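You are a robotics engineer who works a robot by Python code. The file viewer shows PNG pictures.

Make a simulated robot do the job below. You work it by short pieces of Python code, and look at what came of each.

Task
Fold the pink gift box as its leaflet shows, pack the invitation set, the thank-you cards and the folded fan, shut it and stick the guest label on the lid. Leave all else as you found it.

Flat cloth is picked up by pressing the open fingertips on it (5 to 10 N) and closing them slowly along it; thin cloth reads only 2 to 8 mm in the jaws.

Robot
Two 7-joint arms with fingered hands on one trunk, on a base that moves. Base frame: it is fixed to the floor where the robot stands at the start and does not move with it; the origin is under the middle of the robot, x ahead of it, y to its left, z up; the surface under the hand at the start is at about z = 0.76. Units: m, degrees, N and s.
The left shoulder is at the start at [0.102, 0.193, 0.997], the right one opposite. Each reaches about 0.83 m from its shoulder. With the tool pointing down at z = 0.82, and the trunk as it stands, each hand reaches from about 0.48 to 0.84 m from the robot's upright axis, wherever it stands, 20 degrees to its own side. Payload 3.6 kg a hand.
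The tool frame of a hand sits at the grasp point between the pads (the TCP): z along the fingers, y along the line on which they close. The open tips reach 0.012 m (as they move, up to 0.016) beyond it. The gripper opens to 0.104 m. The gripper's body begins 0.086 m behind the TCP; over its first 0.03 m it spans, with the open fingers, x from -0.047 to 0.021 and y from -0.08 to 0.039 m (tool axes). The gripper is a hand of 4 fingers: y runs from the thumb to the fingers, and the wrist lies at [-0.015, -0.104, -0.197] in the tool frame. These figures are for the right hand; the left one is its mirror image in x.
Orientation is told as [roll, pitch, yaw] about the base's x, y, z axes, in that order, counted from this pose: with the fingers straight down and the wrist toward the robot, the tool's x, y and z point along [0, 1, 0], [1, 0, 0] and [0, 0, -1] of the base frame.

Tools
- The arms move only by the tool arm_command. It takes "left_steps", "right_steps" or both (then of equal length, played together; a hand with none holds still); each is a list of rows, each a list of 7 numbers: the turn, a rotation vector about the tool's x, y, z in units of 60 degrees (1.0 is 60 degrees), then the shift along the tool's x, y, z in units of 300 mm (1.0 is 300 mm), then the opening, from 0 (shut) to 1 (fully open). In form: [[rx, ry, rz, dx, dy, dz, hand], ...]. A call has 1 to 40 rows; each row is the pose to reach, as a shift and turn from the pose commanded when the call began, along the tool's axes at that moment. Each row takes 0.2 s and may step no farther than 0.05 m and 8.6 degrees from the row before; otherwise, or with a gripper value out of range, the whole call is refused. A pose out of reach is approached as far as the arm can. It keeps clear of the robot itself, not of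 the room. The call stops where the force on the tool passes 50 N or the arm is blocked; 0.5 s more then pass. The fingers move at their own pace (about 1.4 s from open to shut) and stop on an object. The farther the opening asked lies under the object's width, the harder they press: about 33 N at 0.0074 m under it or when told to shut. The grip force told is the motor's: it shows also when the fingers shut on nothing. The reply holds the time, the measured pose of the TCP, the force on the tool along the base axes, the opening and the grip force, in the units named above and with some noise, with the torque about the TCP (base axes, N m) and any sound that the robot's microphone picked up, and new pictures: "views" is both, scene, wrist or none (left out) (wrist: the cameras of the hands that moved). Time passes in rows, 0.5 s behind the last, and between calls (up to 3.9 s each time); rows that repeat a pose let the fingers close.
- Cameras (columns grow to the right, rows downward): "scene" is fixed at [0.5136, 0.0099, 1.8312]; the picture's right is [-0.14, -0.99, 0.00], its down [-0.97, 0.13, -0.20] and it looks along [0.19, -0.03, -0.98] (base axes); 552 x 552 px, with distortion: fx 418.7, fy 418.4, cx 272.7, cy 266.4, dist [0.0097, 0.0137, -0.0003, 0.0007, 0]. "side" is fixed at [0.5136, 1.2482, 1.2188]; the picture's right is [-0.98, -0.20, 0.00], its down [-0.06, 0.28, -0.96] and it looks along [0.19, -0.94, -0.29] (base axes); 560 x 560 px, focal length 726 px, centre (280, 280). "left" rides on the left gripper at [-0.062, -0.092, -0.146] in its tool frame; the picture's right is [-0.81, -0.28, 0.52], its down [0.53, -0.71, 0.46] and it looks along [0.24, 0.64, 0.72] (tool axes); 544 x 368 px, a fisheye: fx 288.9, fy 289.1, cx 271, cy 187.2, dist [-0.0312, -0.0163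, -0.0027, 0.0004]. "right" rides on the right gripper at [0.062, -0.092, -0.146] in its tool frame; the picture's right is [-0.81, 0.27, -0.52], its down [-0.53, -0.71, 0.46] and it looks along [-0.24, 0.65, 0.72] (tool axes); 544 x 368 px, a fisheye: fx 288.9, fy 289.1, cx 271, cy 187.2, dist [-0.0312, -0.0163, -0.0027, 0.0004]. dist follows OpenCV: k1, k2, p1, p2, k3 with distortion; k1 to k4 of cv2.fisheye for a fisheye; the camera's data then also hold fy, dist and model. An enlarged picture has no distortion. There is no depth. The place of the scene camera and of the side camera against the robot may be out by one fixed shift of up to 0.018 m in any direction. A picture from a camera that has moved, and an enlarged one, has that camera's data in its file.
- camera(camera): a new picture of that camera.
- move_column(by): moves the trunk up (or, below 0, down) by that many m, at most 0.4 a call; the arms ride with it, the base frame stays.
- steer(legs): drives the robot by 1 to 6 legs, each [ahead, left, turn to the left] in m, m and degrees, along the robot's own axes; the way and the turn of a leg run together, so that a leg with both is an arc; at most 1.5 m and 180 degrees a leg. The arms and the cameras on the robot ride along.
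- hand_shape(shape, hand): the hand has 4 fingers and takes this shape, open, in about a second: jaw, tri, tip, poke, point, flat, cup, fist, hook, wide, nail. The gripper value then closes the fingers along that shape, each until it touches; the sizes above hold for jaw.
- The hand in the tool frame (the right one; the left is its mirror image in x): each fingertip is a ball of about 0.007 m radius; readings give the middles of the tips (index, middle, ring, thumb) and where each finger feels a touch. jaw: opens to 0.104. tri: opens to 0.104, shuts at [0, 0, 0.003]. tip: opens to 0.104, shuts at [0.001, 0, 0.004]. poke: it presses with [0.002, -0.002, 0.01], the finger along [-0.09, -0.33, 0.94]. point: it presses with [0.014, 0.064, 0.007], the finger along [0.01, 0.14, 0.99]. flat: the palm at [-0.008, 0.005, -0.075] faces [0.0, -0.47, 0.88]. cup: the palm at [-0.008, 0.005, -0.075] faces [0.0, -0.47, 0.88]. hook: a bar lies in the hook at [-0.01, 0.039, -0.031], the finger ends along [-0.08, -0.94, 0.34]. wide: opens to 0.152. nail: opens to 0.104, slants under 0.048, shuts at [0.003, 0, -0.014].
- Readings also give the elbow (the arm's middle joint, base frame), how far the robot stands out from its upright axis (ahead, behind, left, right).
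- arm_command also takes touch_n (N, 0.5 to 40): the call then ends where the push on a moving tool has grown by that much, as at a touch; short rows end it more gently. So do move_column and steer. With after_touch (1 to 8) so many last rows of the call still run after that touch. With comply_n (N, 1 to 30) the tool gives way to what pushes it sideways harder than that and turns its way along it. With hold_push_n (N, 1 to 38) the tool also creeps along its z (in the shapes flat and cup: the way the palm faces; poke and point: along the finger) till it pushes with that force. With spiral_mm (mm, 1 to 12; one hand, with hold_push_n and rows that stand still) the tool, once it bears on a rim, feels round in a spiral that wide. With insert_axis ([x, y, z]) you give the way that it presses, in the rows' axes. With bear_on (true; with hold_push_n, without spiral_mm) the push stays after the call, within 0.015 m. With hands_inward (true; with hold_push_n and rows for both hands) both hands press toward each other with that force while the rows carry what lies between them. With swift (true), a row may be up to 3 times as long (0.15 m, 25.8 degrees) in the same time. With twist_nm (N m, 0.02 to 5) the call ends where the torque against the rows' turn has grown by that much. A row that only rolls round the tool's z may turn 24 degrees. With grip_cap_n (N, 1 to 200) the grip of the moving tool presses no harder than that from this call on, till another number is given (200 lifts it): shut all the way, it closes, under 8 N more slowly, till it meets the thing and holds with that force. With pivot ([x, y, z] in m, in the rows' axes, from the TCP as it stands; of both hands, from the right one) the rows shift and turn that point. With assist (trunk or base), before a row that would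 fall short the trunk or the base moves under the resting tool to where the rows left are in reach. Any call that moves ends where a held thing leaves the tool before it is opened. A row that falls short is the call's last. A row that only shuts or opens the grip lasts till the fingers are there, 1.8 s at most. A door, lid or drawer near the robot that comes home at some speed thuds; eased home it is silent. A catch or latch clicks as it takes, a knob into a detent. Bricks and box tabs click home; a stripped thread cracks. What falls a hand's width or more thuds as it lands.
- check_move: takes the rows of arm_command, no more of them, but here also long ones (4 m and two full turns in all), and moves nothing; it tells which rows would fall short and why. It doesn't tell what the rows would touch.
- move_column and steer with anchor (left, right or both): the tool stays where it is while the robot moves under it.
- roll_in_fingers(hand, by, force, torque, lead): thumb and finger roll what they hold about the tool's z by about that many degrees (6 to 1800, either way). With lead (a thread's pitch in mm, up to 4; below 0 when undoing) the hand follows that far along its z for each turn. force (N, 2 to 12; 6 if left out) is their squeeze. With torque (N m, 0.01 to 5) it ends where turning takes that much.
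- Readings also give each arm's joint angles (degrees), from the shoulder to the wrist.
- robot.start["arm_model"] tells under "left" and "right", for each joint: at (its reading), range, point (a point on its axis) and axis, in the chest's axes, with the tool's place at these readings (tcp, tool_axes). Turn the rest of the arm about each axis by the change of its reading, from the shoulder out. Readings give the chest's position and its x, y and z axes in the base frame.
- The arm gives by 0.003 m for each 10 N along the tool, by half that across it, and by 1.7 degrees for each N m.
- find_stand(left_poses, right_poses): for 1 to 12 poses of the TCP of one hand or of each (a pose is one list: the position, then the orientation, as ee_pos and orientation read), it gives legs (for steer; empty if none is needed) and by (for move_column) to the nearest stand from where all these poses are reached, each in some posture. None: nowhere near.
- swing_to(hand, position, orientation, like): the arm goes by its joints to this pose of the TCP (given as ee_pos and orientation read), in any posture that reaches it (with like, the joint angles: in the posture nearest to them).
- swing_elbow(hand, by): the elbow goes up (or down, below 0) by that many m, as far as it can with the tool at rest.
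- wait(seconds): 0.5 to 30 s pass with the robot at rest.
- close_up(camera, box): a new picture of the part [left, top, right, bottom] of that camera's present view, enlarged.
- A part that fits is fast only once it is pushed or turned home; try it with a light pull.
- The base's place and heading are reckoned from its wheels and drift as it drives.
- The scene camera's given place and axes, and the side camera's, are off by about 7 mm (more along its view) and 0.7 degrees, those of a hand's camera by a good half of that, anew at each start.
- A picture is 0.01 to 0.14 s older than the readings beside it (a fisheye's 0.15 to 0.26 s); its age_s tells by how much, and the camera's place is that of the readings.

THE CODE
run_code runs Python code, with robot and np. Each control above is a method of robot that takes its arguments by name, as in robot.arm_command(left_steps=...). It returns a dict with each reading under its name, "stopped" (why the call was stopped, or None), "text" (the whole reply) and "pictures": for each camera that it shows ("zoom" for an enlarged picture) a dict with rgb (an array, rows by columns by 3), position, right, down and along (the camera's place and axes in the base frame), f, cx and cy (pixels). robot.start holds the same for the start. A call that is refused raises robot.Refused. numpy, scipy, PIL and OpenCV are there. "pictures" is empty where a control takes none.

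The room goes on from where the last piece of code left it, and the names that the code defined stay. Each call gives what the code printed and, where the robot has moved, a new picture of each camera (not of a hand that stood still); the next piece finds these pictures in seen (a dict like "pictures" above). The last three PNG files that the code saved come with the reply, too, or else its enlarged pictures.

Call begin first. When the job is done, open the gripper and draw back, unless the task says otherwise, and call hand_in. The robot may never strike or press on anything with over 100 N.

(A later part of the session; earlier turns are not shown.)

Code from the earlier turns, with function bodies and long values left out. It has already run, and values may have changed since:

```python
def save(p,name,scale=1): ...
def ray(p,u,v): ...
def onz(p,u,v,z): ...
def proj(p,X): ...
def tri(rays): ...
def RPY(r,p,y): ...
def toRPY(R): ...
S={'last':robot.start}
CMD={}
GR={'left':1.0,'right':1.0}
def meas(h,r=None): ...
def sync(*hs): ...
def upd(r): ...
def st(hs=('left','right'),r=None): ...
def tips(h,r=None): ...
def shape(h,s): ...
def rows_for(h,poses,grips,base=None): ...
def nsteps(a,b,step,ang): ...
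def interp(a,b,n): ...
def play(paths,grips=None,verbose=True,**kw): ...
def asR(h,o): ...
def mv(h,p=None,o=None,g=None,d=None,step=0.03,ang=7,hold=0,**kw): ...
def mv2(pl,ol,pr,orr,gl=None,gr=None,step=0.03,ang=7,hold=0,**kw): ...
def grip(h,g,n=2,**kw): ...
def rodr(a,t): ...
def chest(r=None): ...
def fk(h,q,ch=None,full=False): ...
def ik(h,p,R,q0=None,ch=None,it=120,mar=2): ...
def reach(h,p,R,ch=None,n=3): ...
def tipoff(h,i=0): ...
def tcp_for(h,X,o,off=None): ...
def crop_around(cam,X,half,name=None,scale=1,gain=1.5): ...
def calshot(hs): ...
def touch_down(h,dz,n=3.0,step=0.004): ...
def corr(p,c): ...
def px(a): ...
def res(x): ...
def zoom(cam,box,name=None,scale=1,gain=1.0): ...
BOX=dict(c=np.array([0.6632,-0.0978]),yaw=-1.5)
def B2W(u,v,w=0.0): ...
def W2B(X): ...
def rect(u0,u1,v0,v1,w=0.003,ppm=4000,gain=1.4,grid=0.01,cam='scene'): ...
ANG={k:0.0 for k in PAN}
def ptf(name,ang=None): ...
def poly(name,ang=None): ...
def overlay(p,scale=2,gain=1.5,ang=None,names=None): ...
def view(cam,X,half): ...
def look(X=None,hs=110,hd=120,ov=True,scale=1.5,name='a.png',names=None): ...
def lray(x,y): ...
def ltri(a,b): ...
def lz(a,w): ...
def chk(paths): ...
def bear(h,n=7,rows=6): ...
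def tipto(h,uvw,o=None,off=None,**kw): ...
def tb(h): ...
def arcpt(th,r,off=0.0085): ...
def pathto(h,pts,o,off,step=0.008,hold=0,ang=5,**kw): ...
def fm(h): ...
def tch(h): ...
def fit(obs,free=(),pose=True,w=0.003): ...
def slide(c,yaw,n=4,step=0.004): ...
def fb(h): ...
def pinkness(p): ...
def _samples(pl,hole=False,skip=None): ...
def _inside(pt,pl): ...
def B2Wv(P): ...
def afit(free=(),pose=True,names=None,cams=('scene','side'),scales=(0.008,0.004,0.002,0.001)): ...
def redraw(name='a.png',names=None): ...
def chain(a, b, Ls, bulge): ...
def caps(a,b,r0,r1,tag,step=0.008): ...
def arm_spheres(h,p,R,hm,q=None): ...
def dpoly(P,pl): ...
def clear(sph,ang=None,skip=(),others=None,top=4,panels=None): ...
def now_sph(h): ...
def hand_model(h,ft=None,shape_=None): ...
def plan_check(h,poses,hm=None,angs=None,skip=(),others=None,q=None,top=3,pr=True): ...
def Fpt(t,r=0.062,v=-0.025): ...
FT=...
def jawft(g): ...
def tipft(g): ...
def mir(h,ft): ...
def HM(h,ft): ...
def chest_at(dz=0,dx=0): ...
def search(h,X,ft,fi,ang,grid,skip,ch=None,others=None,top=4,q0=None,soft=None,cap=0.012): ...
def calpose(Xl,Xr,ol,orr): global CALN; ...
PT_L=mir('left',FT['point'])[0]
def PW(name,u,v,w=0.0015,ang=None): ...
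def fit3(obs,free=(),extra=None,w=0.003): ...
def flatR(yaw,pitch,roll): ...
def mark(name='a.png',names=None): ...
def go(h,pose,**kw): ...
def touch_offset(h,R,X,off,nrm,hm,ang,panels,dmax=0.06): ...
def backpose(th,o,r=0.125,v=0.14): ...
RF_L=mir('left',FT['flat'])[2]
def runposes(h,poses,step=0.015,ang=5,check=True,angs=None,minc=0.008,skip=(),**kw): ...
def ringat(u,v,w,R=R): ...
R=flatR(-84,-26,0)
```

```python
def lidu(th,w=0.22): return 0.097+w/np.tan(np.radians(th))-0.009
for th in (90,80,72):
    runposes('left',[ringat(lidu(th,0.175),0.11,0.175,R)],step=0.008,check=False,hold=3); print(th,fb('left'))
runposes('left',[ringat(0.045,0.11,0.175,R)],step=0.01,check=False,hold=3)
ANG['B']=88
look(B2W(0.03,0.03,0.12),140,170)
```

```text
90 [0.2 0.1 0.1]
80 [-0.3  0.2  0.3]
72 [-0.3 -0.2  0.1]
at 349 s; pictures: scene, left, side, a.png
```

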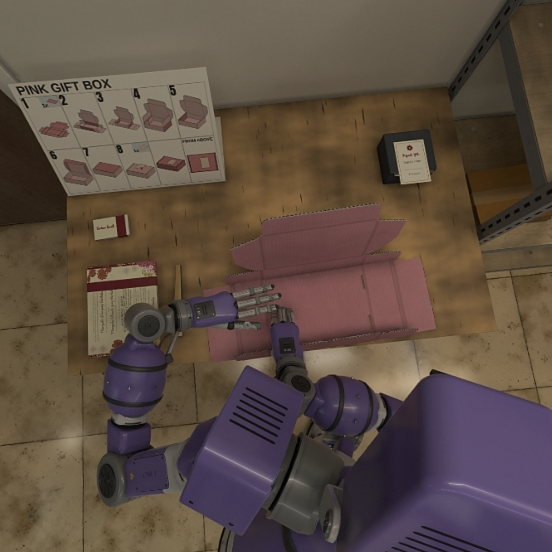

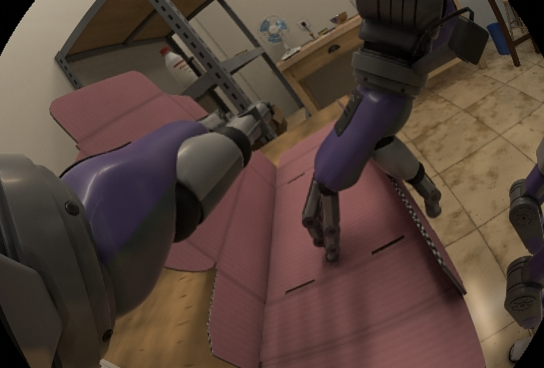

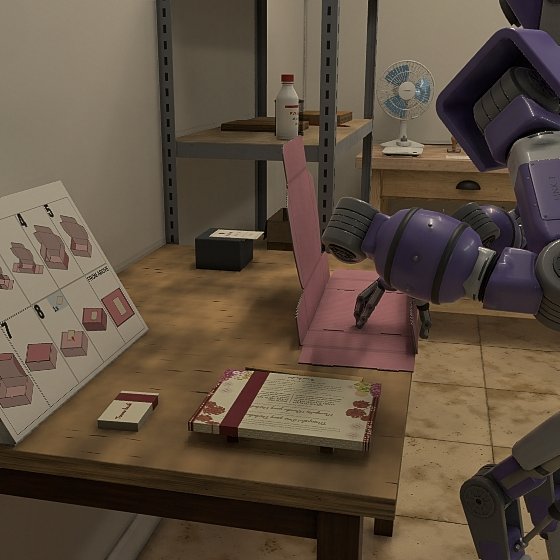

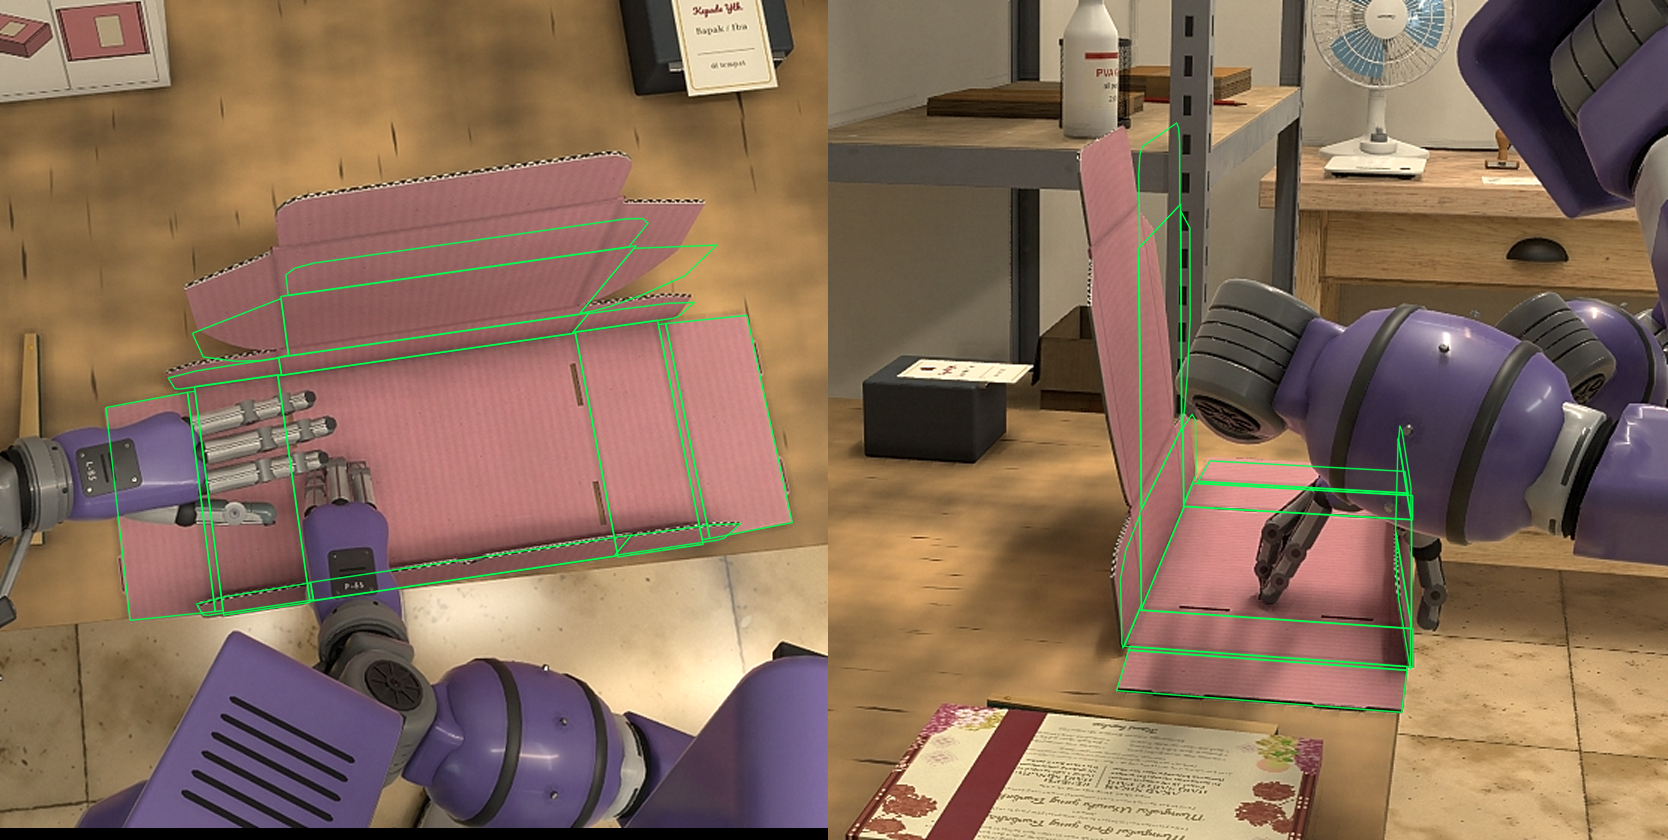

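```python
fit([('eBR',.152,-.221,(691,296)),('eBL',.152,.221,(167,373)),('wR',.331,-.184,(704,201)),('wL',.331,.184,(186,287))],free=['B','lid','wL'],pose=False,w=0.0015)
runposes('left',[ringat(0.06,0.26,0.16,R),ringat(0.12,0.28,0.14,R)])
sync('right')
mv('right',d=[0,0,0.006],step=0.002,verbose=False)
mv('right',d=[-0.012,0,0.03],step=0.004,verbose=False); print(fb('right'),tch('right'))
ANG['F']=93
look(B2W(0.0,0.03,0.05),140,150); afit(names=['base','oL','oR','iL','iR','bL','bR'],scales=(0.004,0.002,0.001)); mark()
```

```text
BOX {'c': array([ 0.5982, -0.1078]), 'yaw': 0.8989477787174464} {'B': 83.1, 'lid': -4.3, 'wL': 8.7} res mm [1.2 0.8 0.7 0.2]
left min clearance (0.0512, 'ring2', 'wL', 5, 16)
[ 0.1 -0.1 -0.3] None
BOX [ 0.5982 -0.107 ] 1.02 {} score 137.6
at 359 s; pictures: scene, right, left, side, a.png
```

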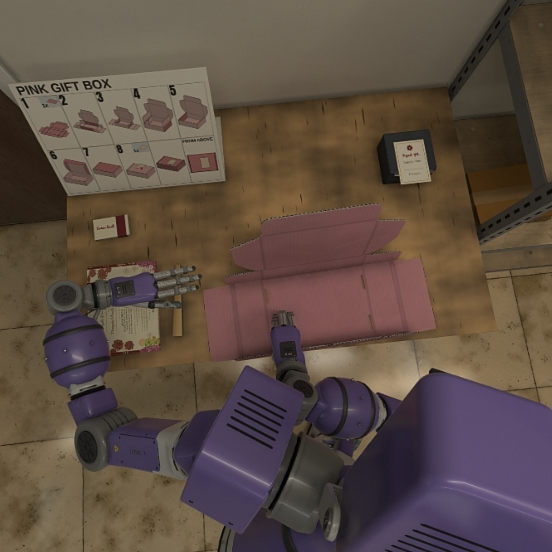

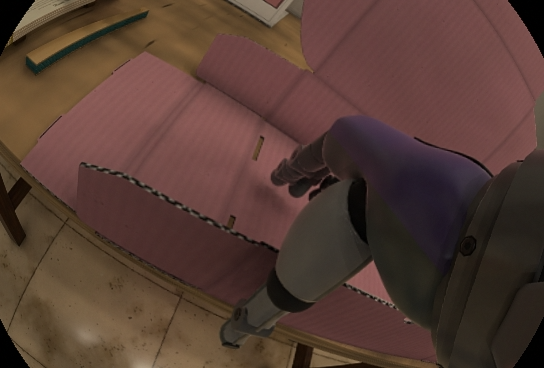

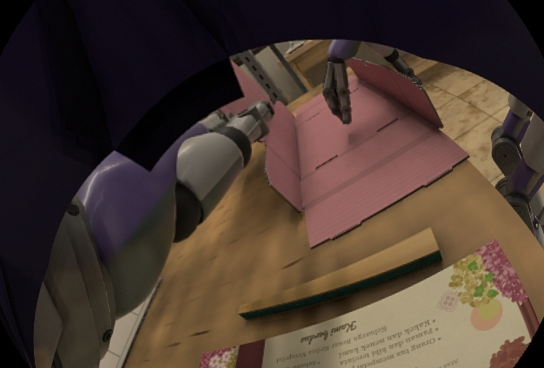

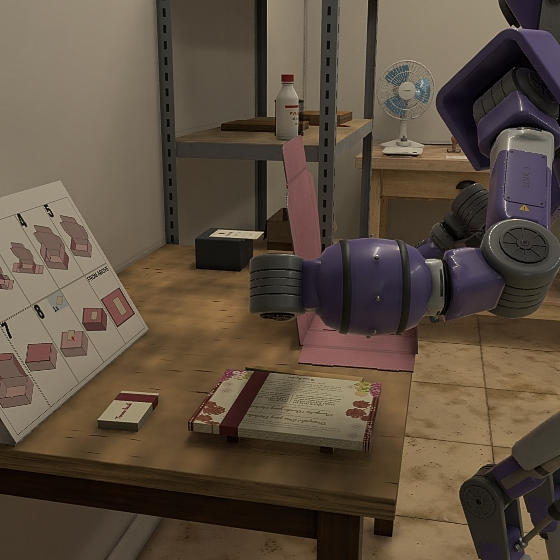

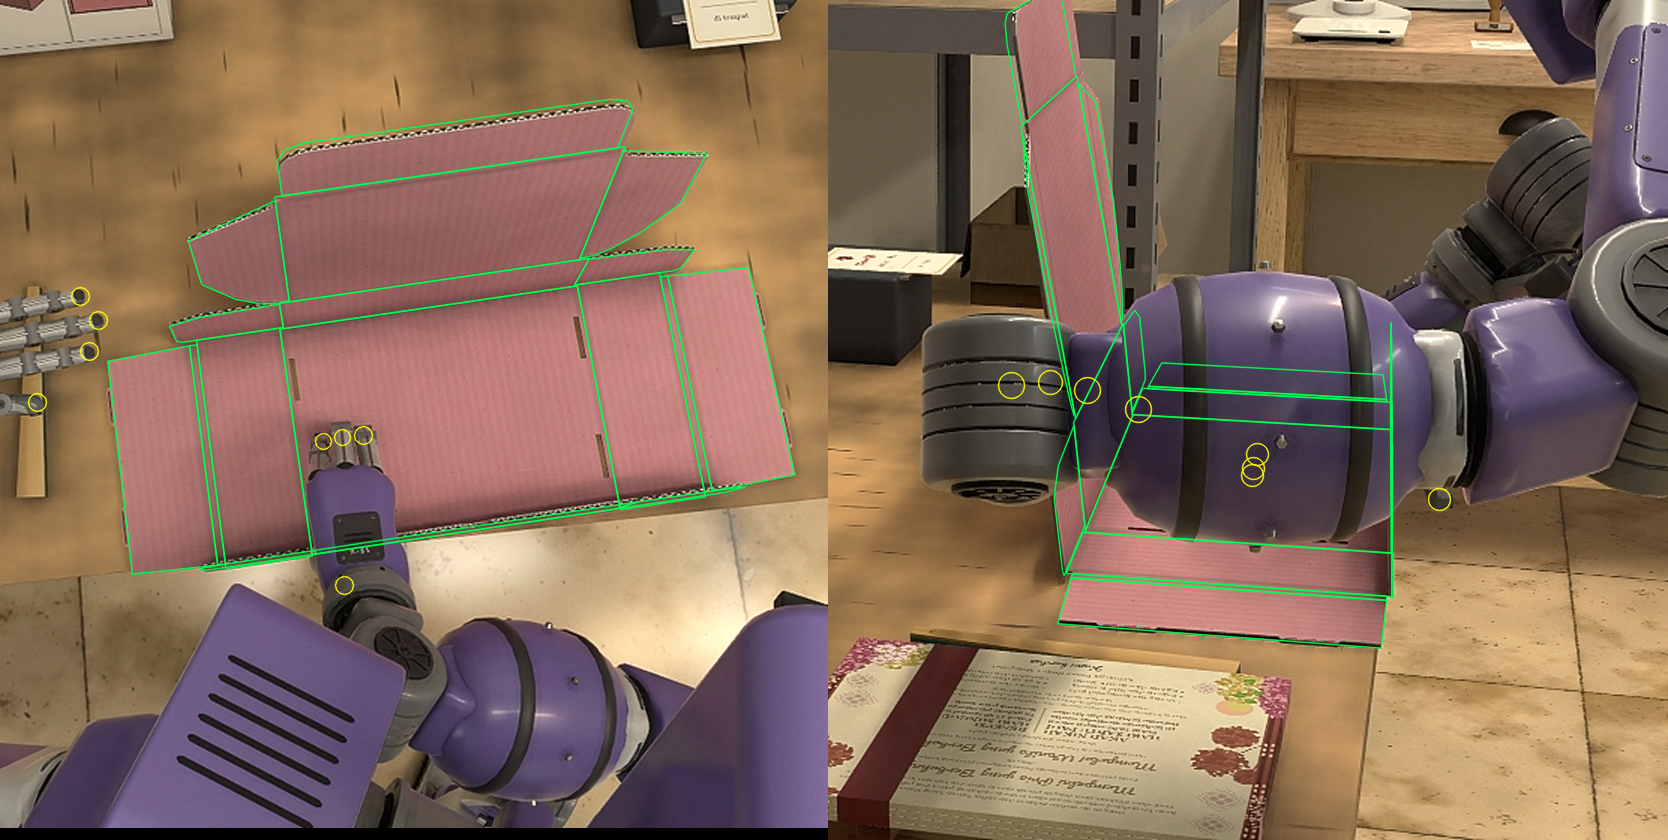

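```python
def afp(): afit(names=[n for n in ('base','oL','oR','iL','iR','bL','bR') if n=='base' or (abs(ANG['o'+n[1]])<1)],scales=(0.006,0.003,0.0015,0.001))
o=(0,-6,BOX['yaw'])
runposes('right',[(B2W(-0.085,0.08,0.05),RPY(*o)),(B2W(-0.094,-0.018,0.05),RPY(*o))],step=0.01)
grip('right',0.0,n=4,grip_cap_n=12,verbose=False); print(tch('right'))
p=CMD['right'][0].copy()
runposes('right',[(p+[0.003,0,0.004],RPY(*o)),(p+[0.07,-0.005,0.004],RPY(0,-6,-1)),(p+[0.07,-0.005,0.0],RPY(0,-6,-1))],step=0.005,check=False)
grip('right',0.45,n=2,grip_cap_n=200,verbose=False)
mv('right',d=[0,0,0.06],step=0.012,verbose=False)
BOX['c']+=[0.07,-0.005]; BOX['yaw']=0
look(B2W(0.0,0.0,0.05),140,150); afp(); mark()
```

```text
right min clearance (0.0222, 'thumb0', 'F', 0, 14)
[None, [-0.011, 0.0005, 0.0039], None, [0.0006, -0.0021, 0.0017]]
BOX [ 0.675  -0.1289] 5.34 {} score 2.2
at 374 s; pictures: scene, right, side, a.png
```

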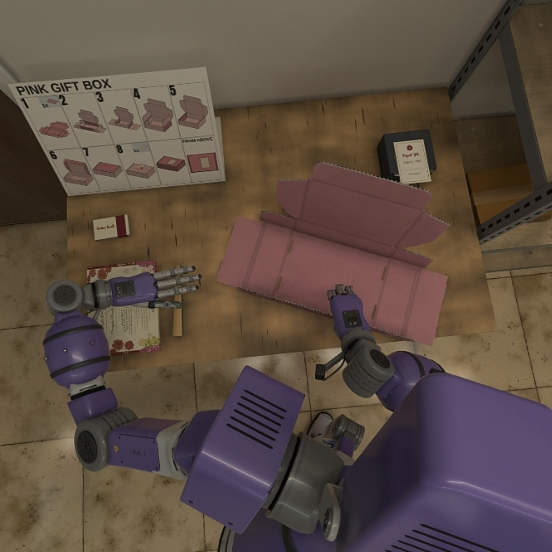

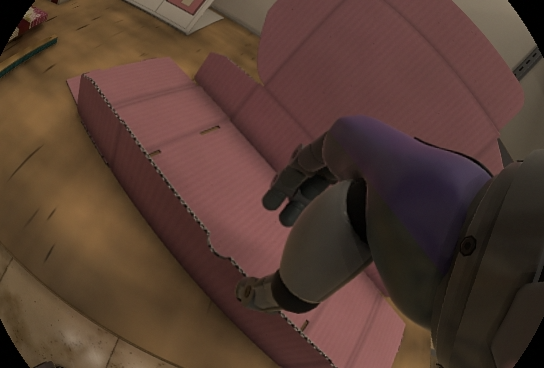

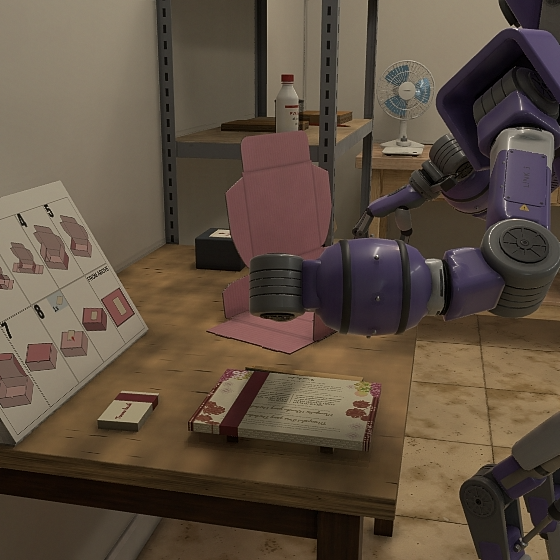

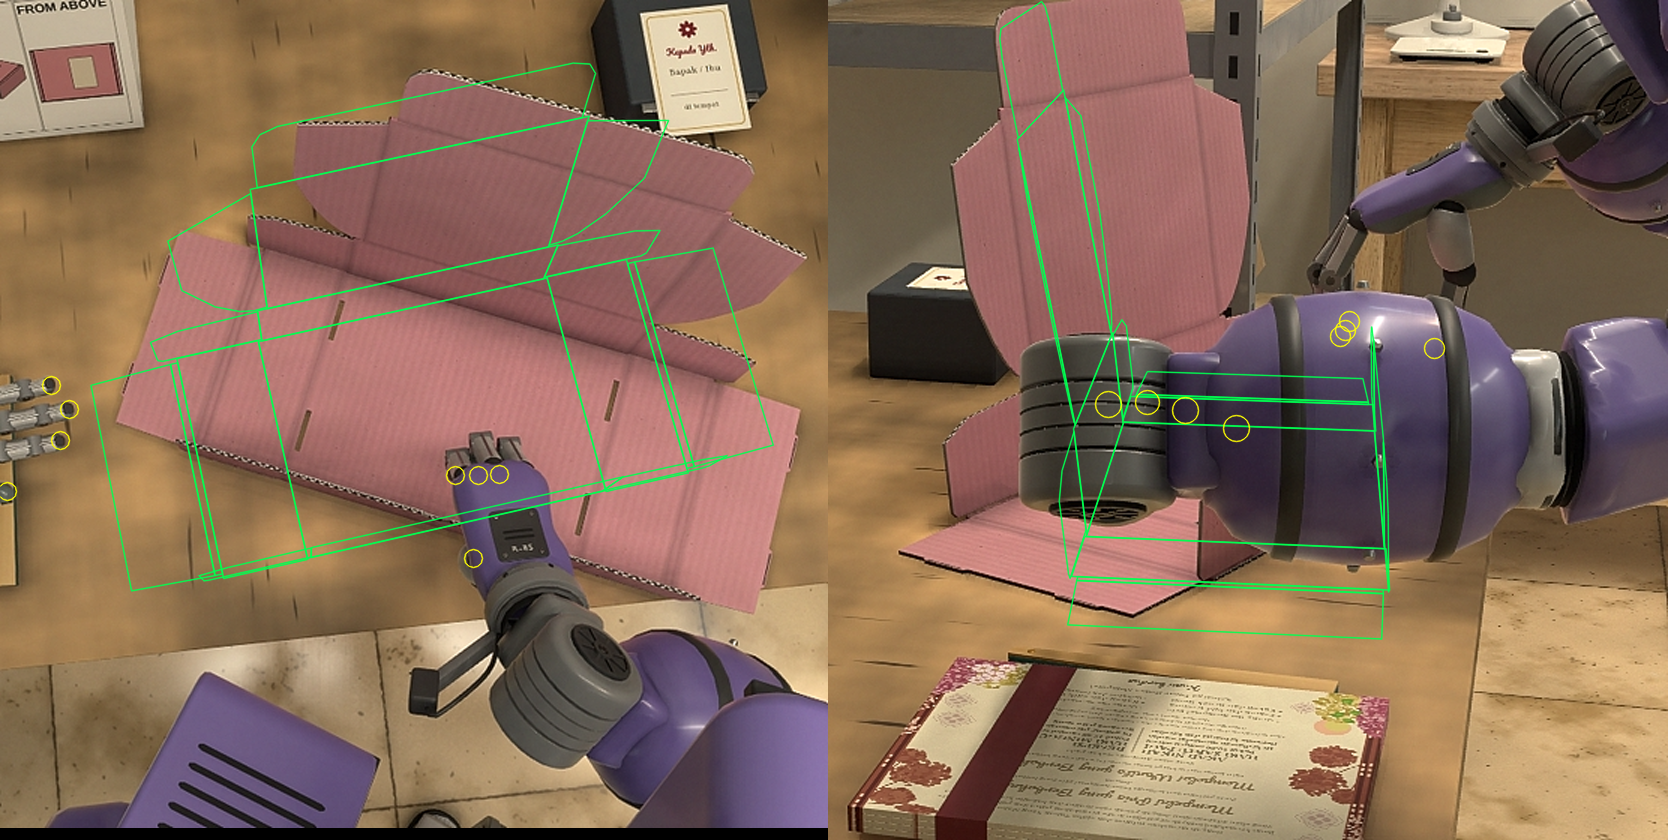

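```python
BOX['c']=np.array([0.665,-0.15]); BOX['yaw']=-24
fit([('iL',.091,.283,(177,234)),('iL',-.091,.283,(116,422)),('iR',.091,-.283,(800,409)),('iR',-.091,-.283,(754,613)),('iL',.091,.283,(899,552)),('iL',-.091,.283,(1133,614)),('eBR',.152,-.221,(755,361)),('eBL',.152,.221,(247,217)),('wR',.331,-.184,(807,257)),('wL',.331,.184,(297,124)),('eFL',-.152,.221,(175,440)),('eFR',-.152,-.221,(700,598))],free=['B','lid','wL','F'],w=0.002)
afp()
def BR(ro,pi,ya): return RPY(ro,pi,ya+BOX['yaw'])
def earpt(name,phi,r,w):
    s=1 if name[2]=='L' else -1; f=-1 if name[1]=='F' else 1
    ang=dict(ANG); ang[name]=phi
    return PW(name,f*(0.097+w),s*(0.1283+r),-0.007,ang),ang
hmj9=HM('right',jawft(0.9))
ph=B2W(0.0,-0.05,0.0135); Rh=BR(0,0,15); qh,e=ik('right',ph,Rh); print(qh.round(0),e); HS=arm_spheres('right',ph,Rh,hmj9,qh); print(clear(HS,skip=[('','base'),('','table')]))
hmp=HM('left',FT['point'])
for name in ('eBL','eFL'):
  for o in [(0,15,0),(0,15,-25),(0,15,-45),(0,10,-60),(0,15,-75),(0,5,-45),(0,20,-90)]:
    R=BR(*o); poses=[];angs=[]
    for phi in (-5,25,55,85,110,130):
        X,ang=earpt(name,phi,0.07,0.052); poses.append((X-R@PT_L,R)); angs.append(ang)
    w,q=plan_check('left',poses,hmp,angs,[('index2',name),('index1',name)],HS,pr=False); print(name,o,w,q.round(0))
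```

```text
BOX {'c': array([ 0.6705, -0.1526]), 'yaw': -24.033652377358887} {'B': 81.6, 'lid': -0.4, 'wL': 6.4, 'F': 89.2} res mm [3.1 1.  0.6 0.3 0.8 1.9 0.5 0.4 1.4 0.1 0.8 0.9]
BOX [ 0.671  -0.1528] -24.22 {} score 148.6
[ 70.  10. -71. 101.  14. -80.  52.] 1.8688117111487034e-05
[(0.026, 'ring1', 'B'), (0.032, 'thumb1', 'F'), (0.0376, 'ring0', 'lid'), (0.0597, 'thumb2', 'oR')]
eBL (0, 15, 0) 0.0118 [ 54.  64. -36. 128.  48. -86.  59.]
eBL (0, 15, -25) 0.0151 [ 38.  48.  -6. 121.  50. -93.  13.]
eBL (0, 15, -45) 0.0167 [ 57.  70. -36. 113.  72. -69.  -2.]
eBL (0, 10, -60) 0.0186 [ 49.  66. -25. 107.  80. -70. -27.]
eBL (0, 15, -75) 0.0102 [ 62.  60. -31.  98.  81. -82. -42.]
eBL (0, 5, -45) 0.017 [ 34.  70. -15. 116.  71. -58.  -7.]
eBL (0, 20, -90) 0.0001 [ 69.  53. -34.  92.  77. -93. -56.]
eFL (0, 15, 0) -1 [  23.   50.   -7.  142.   37. -100.   50.]
eFL (0, 15, -25) 0.0107 [ 20.  79. -12. 138.  54. -67.  38.]
eFL (0, 15, -45) 0.0117 [-10.  99.  11. 131.  69. -42.  17.]
eFL (0, 10, -60) 0.0136 [ 16.  81.  -6. 124.  80. -53. -18.]
eFL (0, 15, -75) 0.0183 [-17. 112.  15. 118. 104. -35. -37.]
eFL (0, 5, -45) 0.0072 [ -2.  63.  15. 132.  64. -61.  -6.]
eFL (0, 20, -90) 0.0171 [-22. 121.  19. 113. 113. -38. -53.]
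at 374 s; pictures: none, as the robot has not moved
```

```python
def hold_base(h,u,v,ya,g=0.9,n=12,high=0.115):
    R=BR(0,0,ya); cur=W2B(CMD[h][0])
    if cur[2]<high-0.002: runposes(h,[(B2W(cur[0],cur[1],high),CMD[h][1])],step=0.01,minc=0.002)
    runposes(h,[(B2W(u,v,high),R)],g=g,hold=2,step=0.02)
    runposes(h,[(B2W(u,v,0.024),R)],step=0.015,minc=0.005)
    touch_down(h,0.02,3); play({h:[CMD[h]]*6},hold_push_n=n,bear_on=True,verbose=False); print('hold',fb(h),[t is not None for t in tch(h)]); print(tb(h))
hold_base('right',0.0,-0.05,15)
R=BR(0,14,-55)
X0,_=earpt('eBL',-8,0.072,0.052)
runposes('left',[(B2W(0.09,0.30,0.14),BR(0,-10,-55))],ang=4)
shape('left','point')
runposes('left',[(X0+[0,0,0.07]-R@PT_L,R),(X0-R@PT_L,R)],ang=4,minc=0.003); st('left')
look(B2W(0.0,0.05,0.05),120,120); mark()
```

```text
right min clearance (0.0343, 'thumb2', 'F', 0, 1)
right min clearance (0.026, 'thumb2', 'F', 0, 5)
right min clearance (0.009, 'index2', 'base', 6, 7)
hold [-1.6 -1.3 10.6] [False, True, False, True]
[[ 0.0512 -0.0269  0.011 ]
 [ 0.0545 -0.0443  0.0124]
 [ 0.0598 -0.0595  0.016 ]
 [-0.0529 -0.062   0.0101]]
left min clearance (0.0313, 'index2', 'wL', 17, 18)
left min clearance (0.0073, 'index0', 'wL', 5, 11)
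left p [0.8661 0.0409 0.8253] o [0.0, 14.0, -78.9] F [0.1, -0.5, -0.4] M [-0.01, 0.01, 0.0] w 0.0961 gf 0.0 q [62.7, 59.5, -26.0, 76.6, 79.1, -78.3, -45.2]
   >> right_touch: [-, [-0.0096, 0.0557, 0.0112], -, [-0.0002, -0.0549, 0.0099]]
   >> left joints allow a turn about the tool's z of: [60.0, -120.0]
at 389 s; pictures: scene, right, left, side, a.png
```

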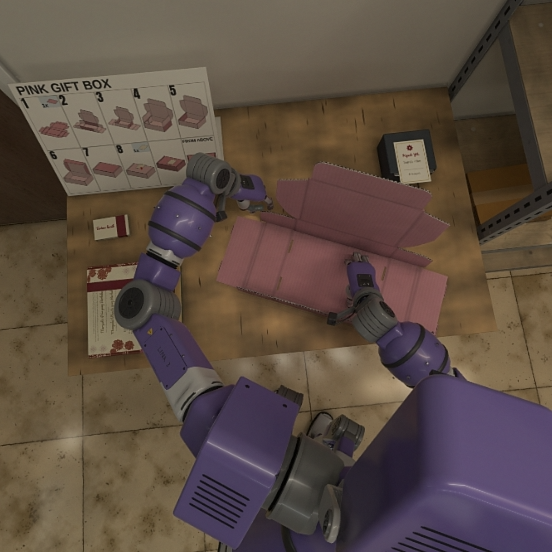

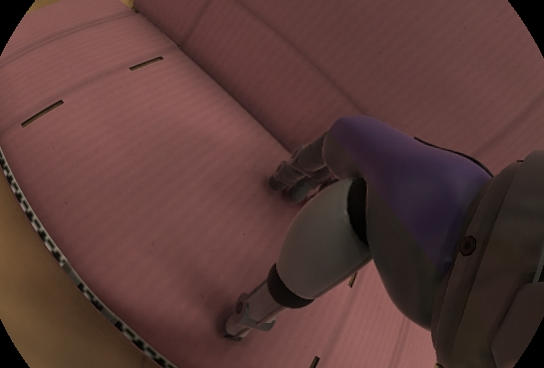

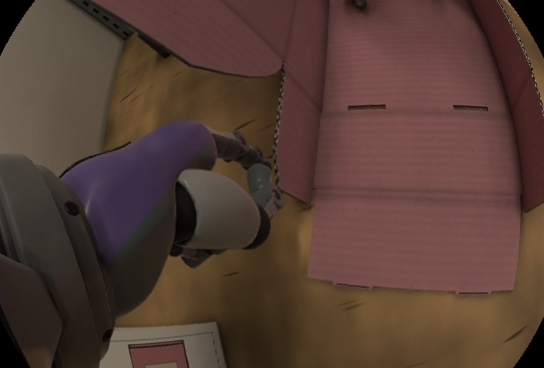

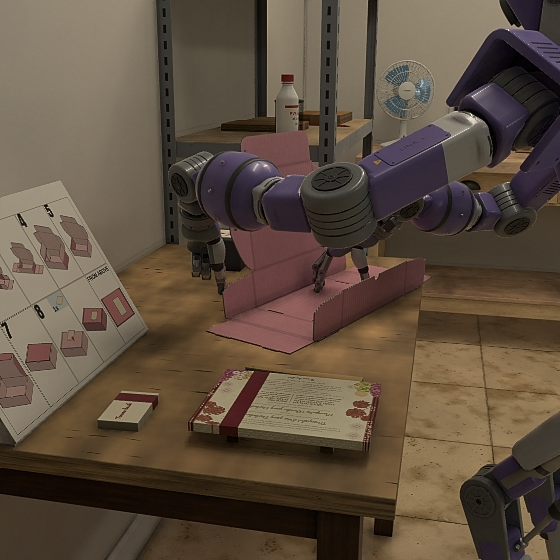

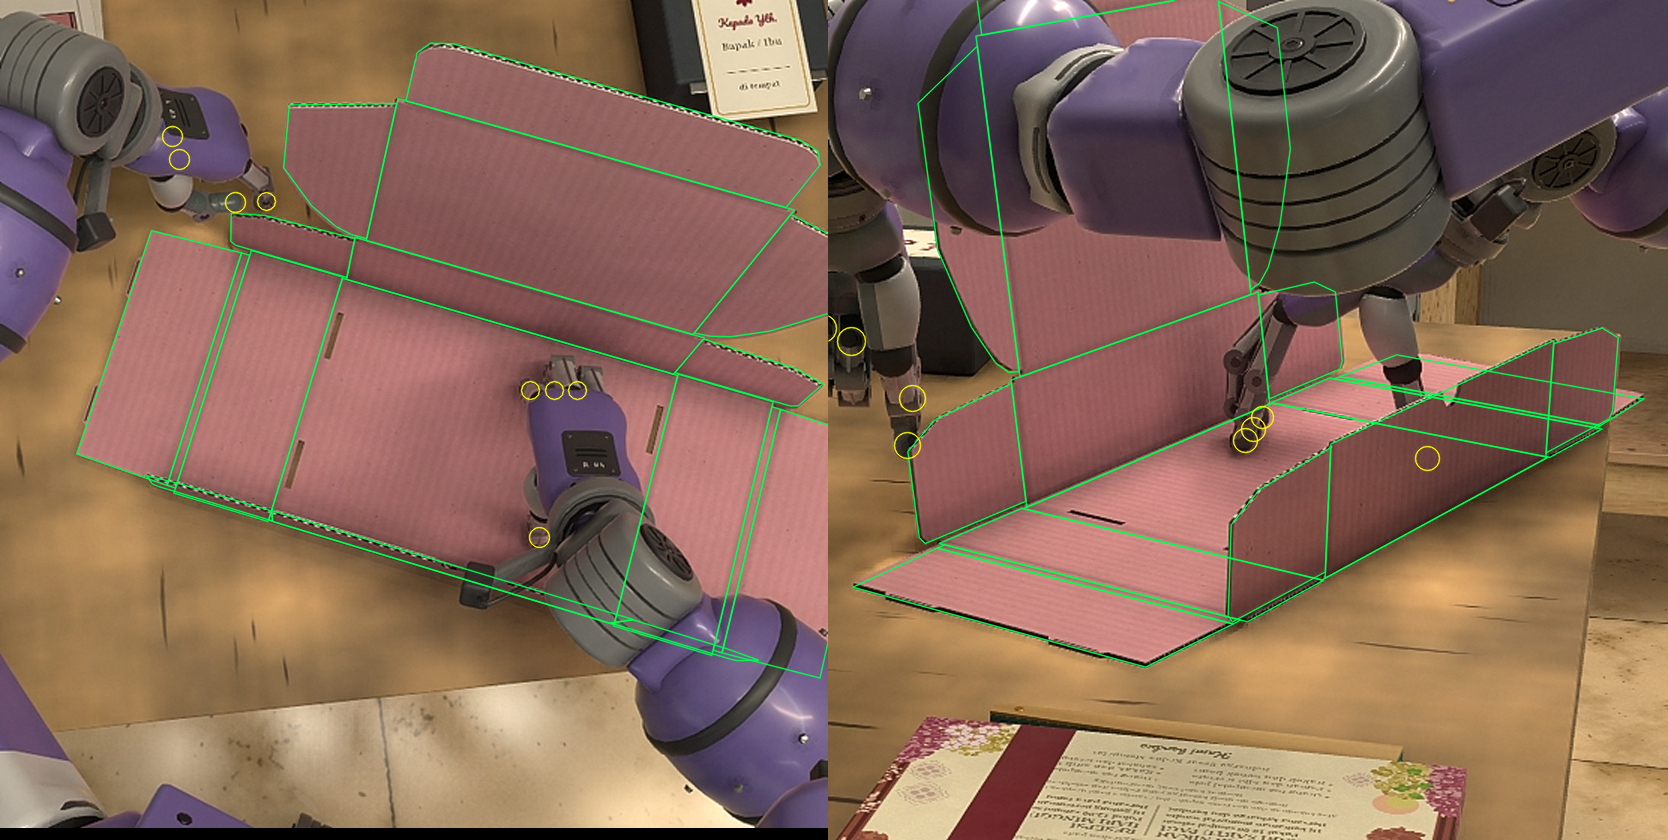

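```python
def eararc(h,name,phis,R,r=0.068,w=0.050,step=0.007):
    off=mir(h,FT['point'])[0]
    return runposes(h,[(earpt(name,p,r,w)[0]-R@off,R) for p in phis],step=step,check=False,hold=2)
ANG['B']=86
for ps in ([0,12,24,36,48],[60,72,84,96],[108,116,123]):
    eararc('left','eBL',ps,R); print(ps[-1],fb('left'),tch('left'))
ANG['eBL']=122
look(B2W(0.0,0.05,0.05),120,120,name='b.png')
eararc('left','eBL',[110,98,86,74,62],R)
ANG['eBL']=85
look(B2W(0.0,0.05,0.05),120,120)
```

```text
48 [1.1 1.1 0.5] [[-0.0201, 0.0619, -0.0025], None, None, None]
96 [ 0.   0.5 -0.2] [[-0.019, 0.0706, -0.0038], None, None, None]
123 [-0.   0.8  0.6] [[-0.014, 0.0678, -0.014], None, None, None]
at 402 s; pictures: scene, left, side, b.png, a.png
```

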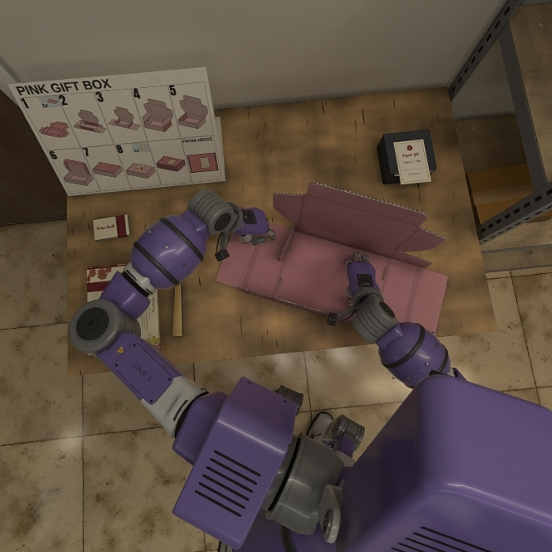

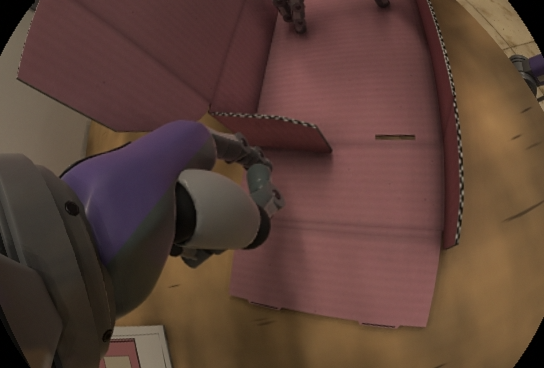

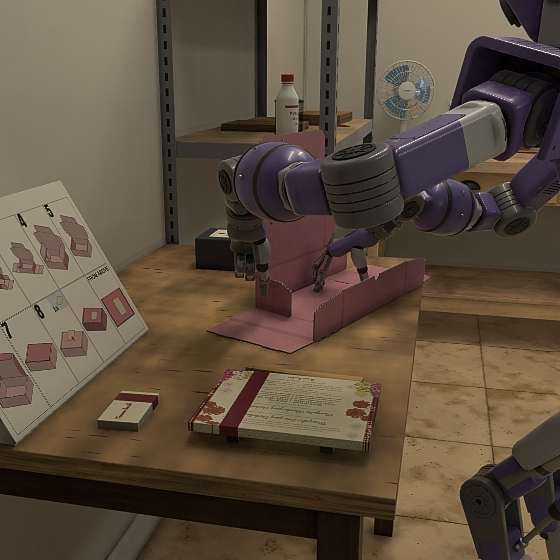

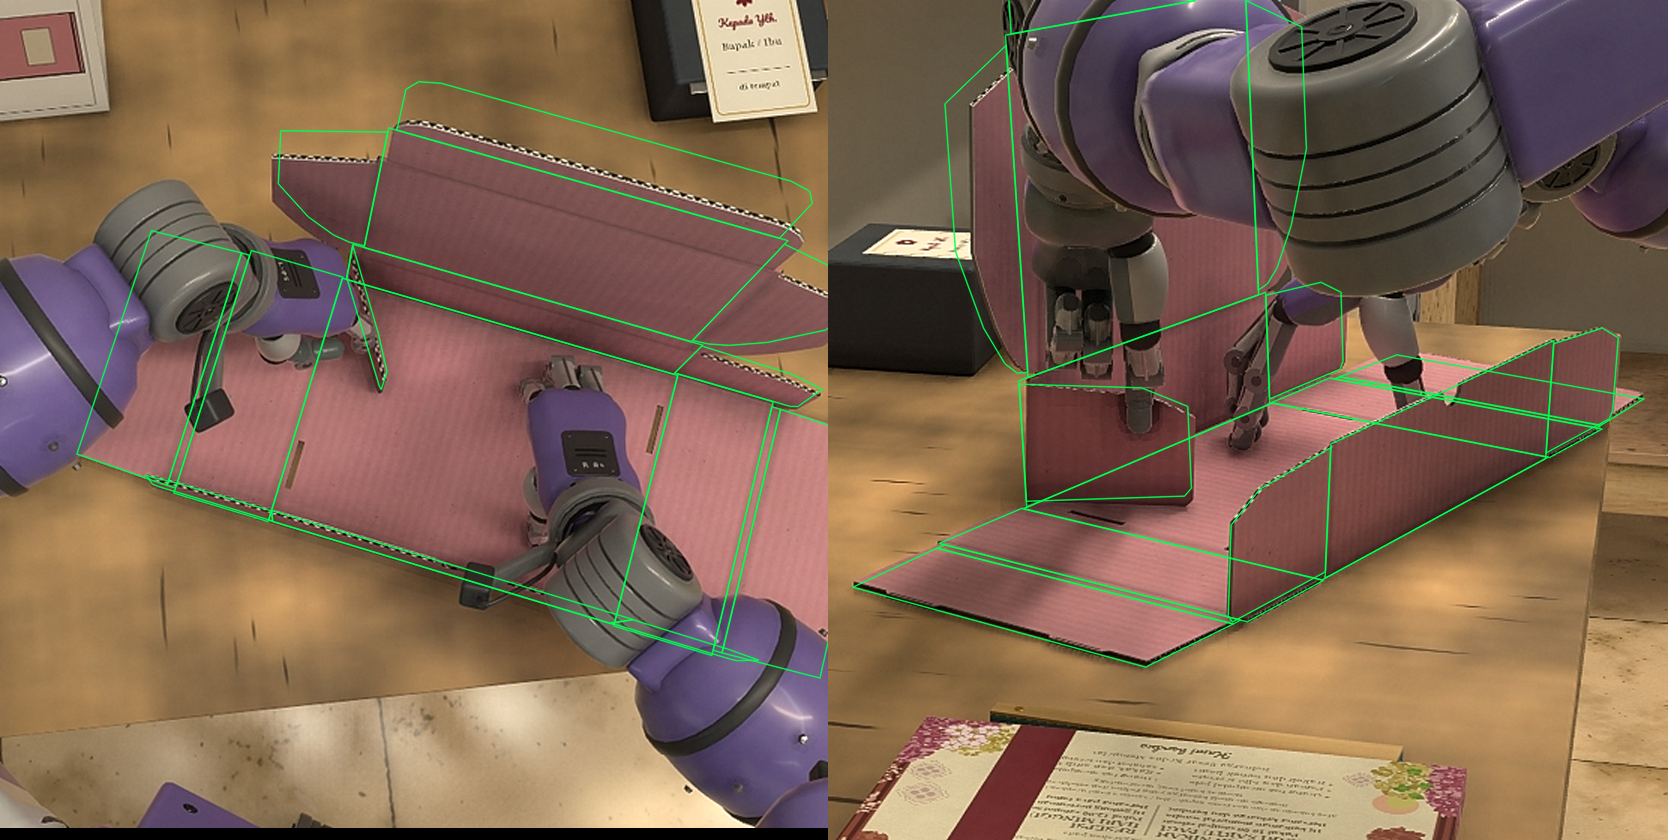

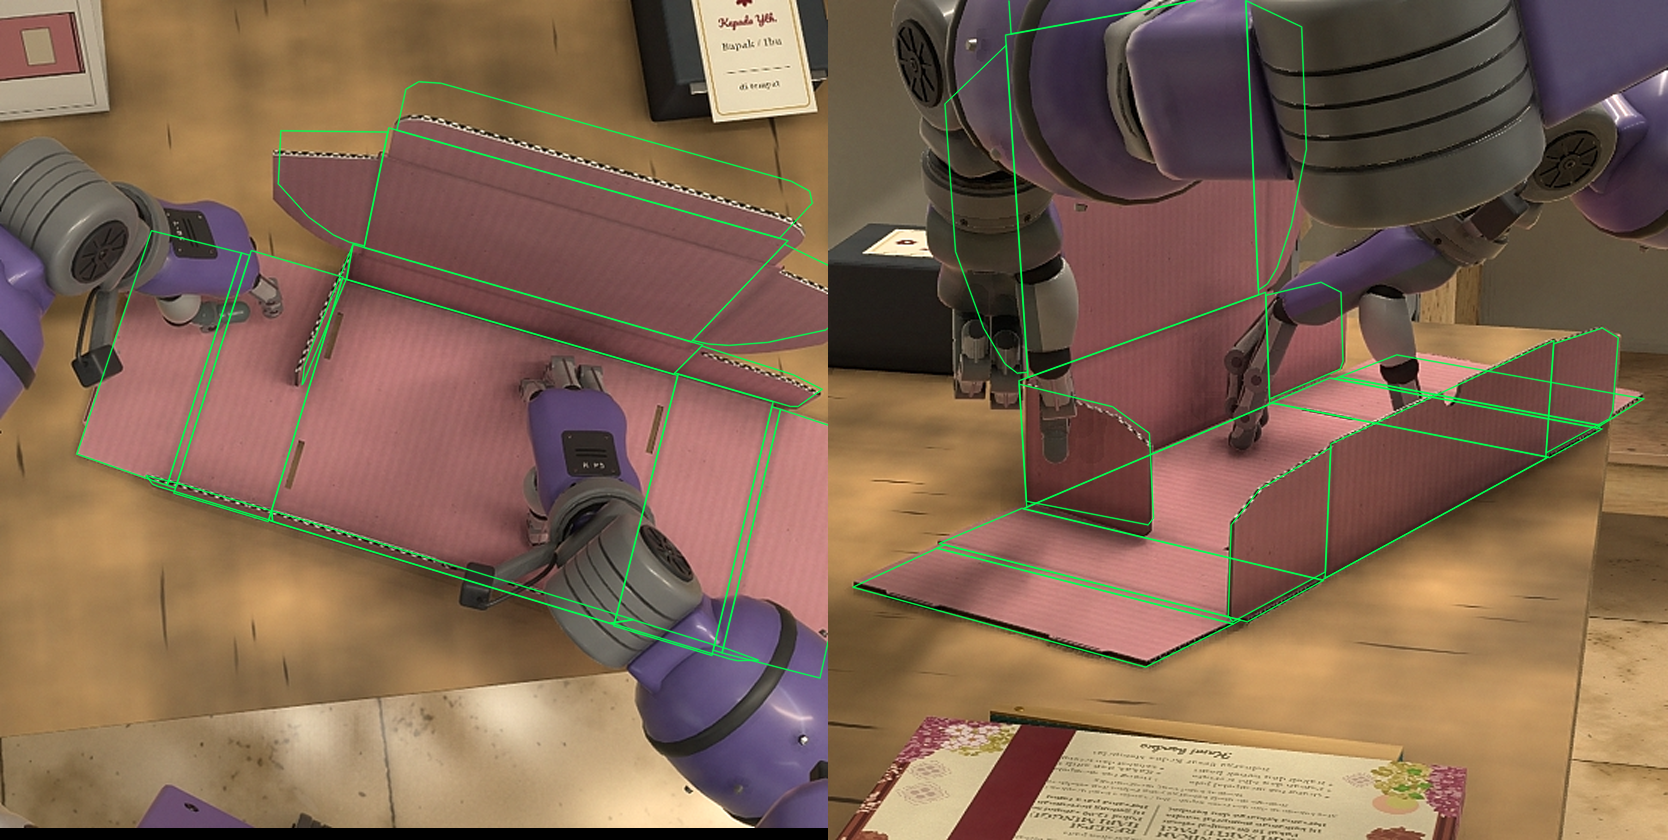

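```python
ANG['B']=90.5
eararc('left','eBL',[74,86,98,110,120,129],R)
eararc('left','eBL',[116,100,86,72,60],R,step=0.01)
ANG['eBL']=89
X0,_=earpt('eFL',-10,0.070,0.050)
cur=tips('left')[0]
runposes('left',[(cur+[0,0,0.05]-R@PT_L,R),(X0+[0,0,0.05]-R@PT_L,R),(X0-R@PT_L,R)],minc=0.003,step=0.012); st('left')
for ps in ([0,12,24,36,48],[60,72,84,96],[108,118,128]):
    eararc('left','eFL',ps,R); print(ps[-1],fb('left'),tch('left'))
eararc('left','eFL',[116,100,86,72,60],R,step=0.01)
ANG['eFL']=89
look(B2W(0.0,0.05,0.05),120,120)
```

```text
left min clearance (0.0052, 'index1', 'eFL', 23, 24)
left p [0.6457 0.1357 0.8268] o [0.0, 14.0, -79.0] F [-0.2, 0.5, -0.4] M [-0.02, 0.03, -0.01] w 0.096 gf 0.1 q [40.3, 115.3, -58.7, 128.7, 105.9, -18.8, -39.8]
   >> right_touch: [-, [-0.0087, 0.0555, 0.011], -, [-0.0013, -0.0526, 0.0105]]
   >> left joints allow a turn about the tool's z of: [190.0, 0.0]
48 [-5.5  5.3  2.3] [[-0.0099, 0.0681, 0.0004], None, None, None]
96 [-6.3  9.1  4.4] [[-0.0102, 0.068, -0.0007], None, None, None]
128 [-3.2  2.6  1.2] [[-0.0104, 0.0746, -0.0078], None, None, None]
at 426 s; pictures: scene, right, left, side, a.png
```

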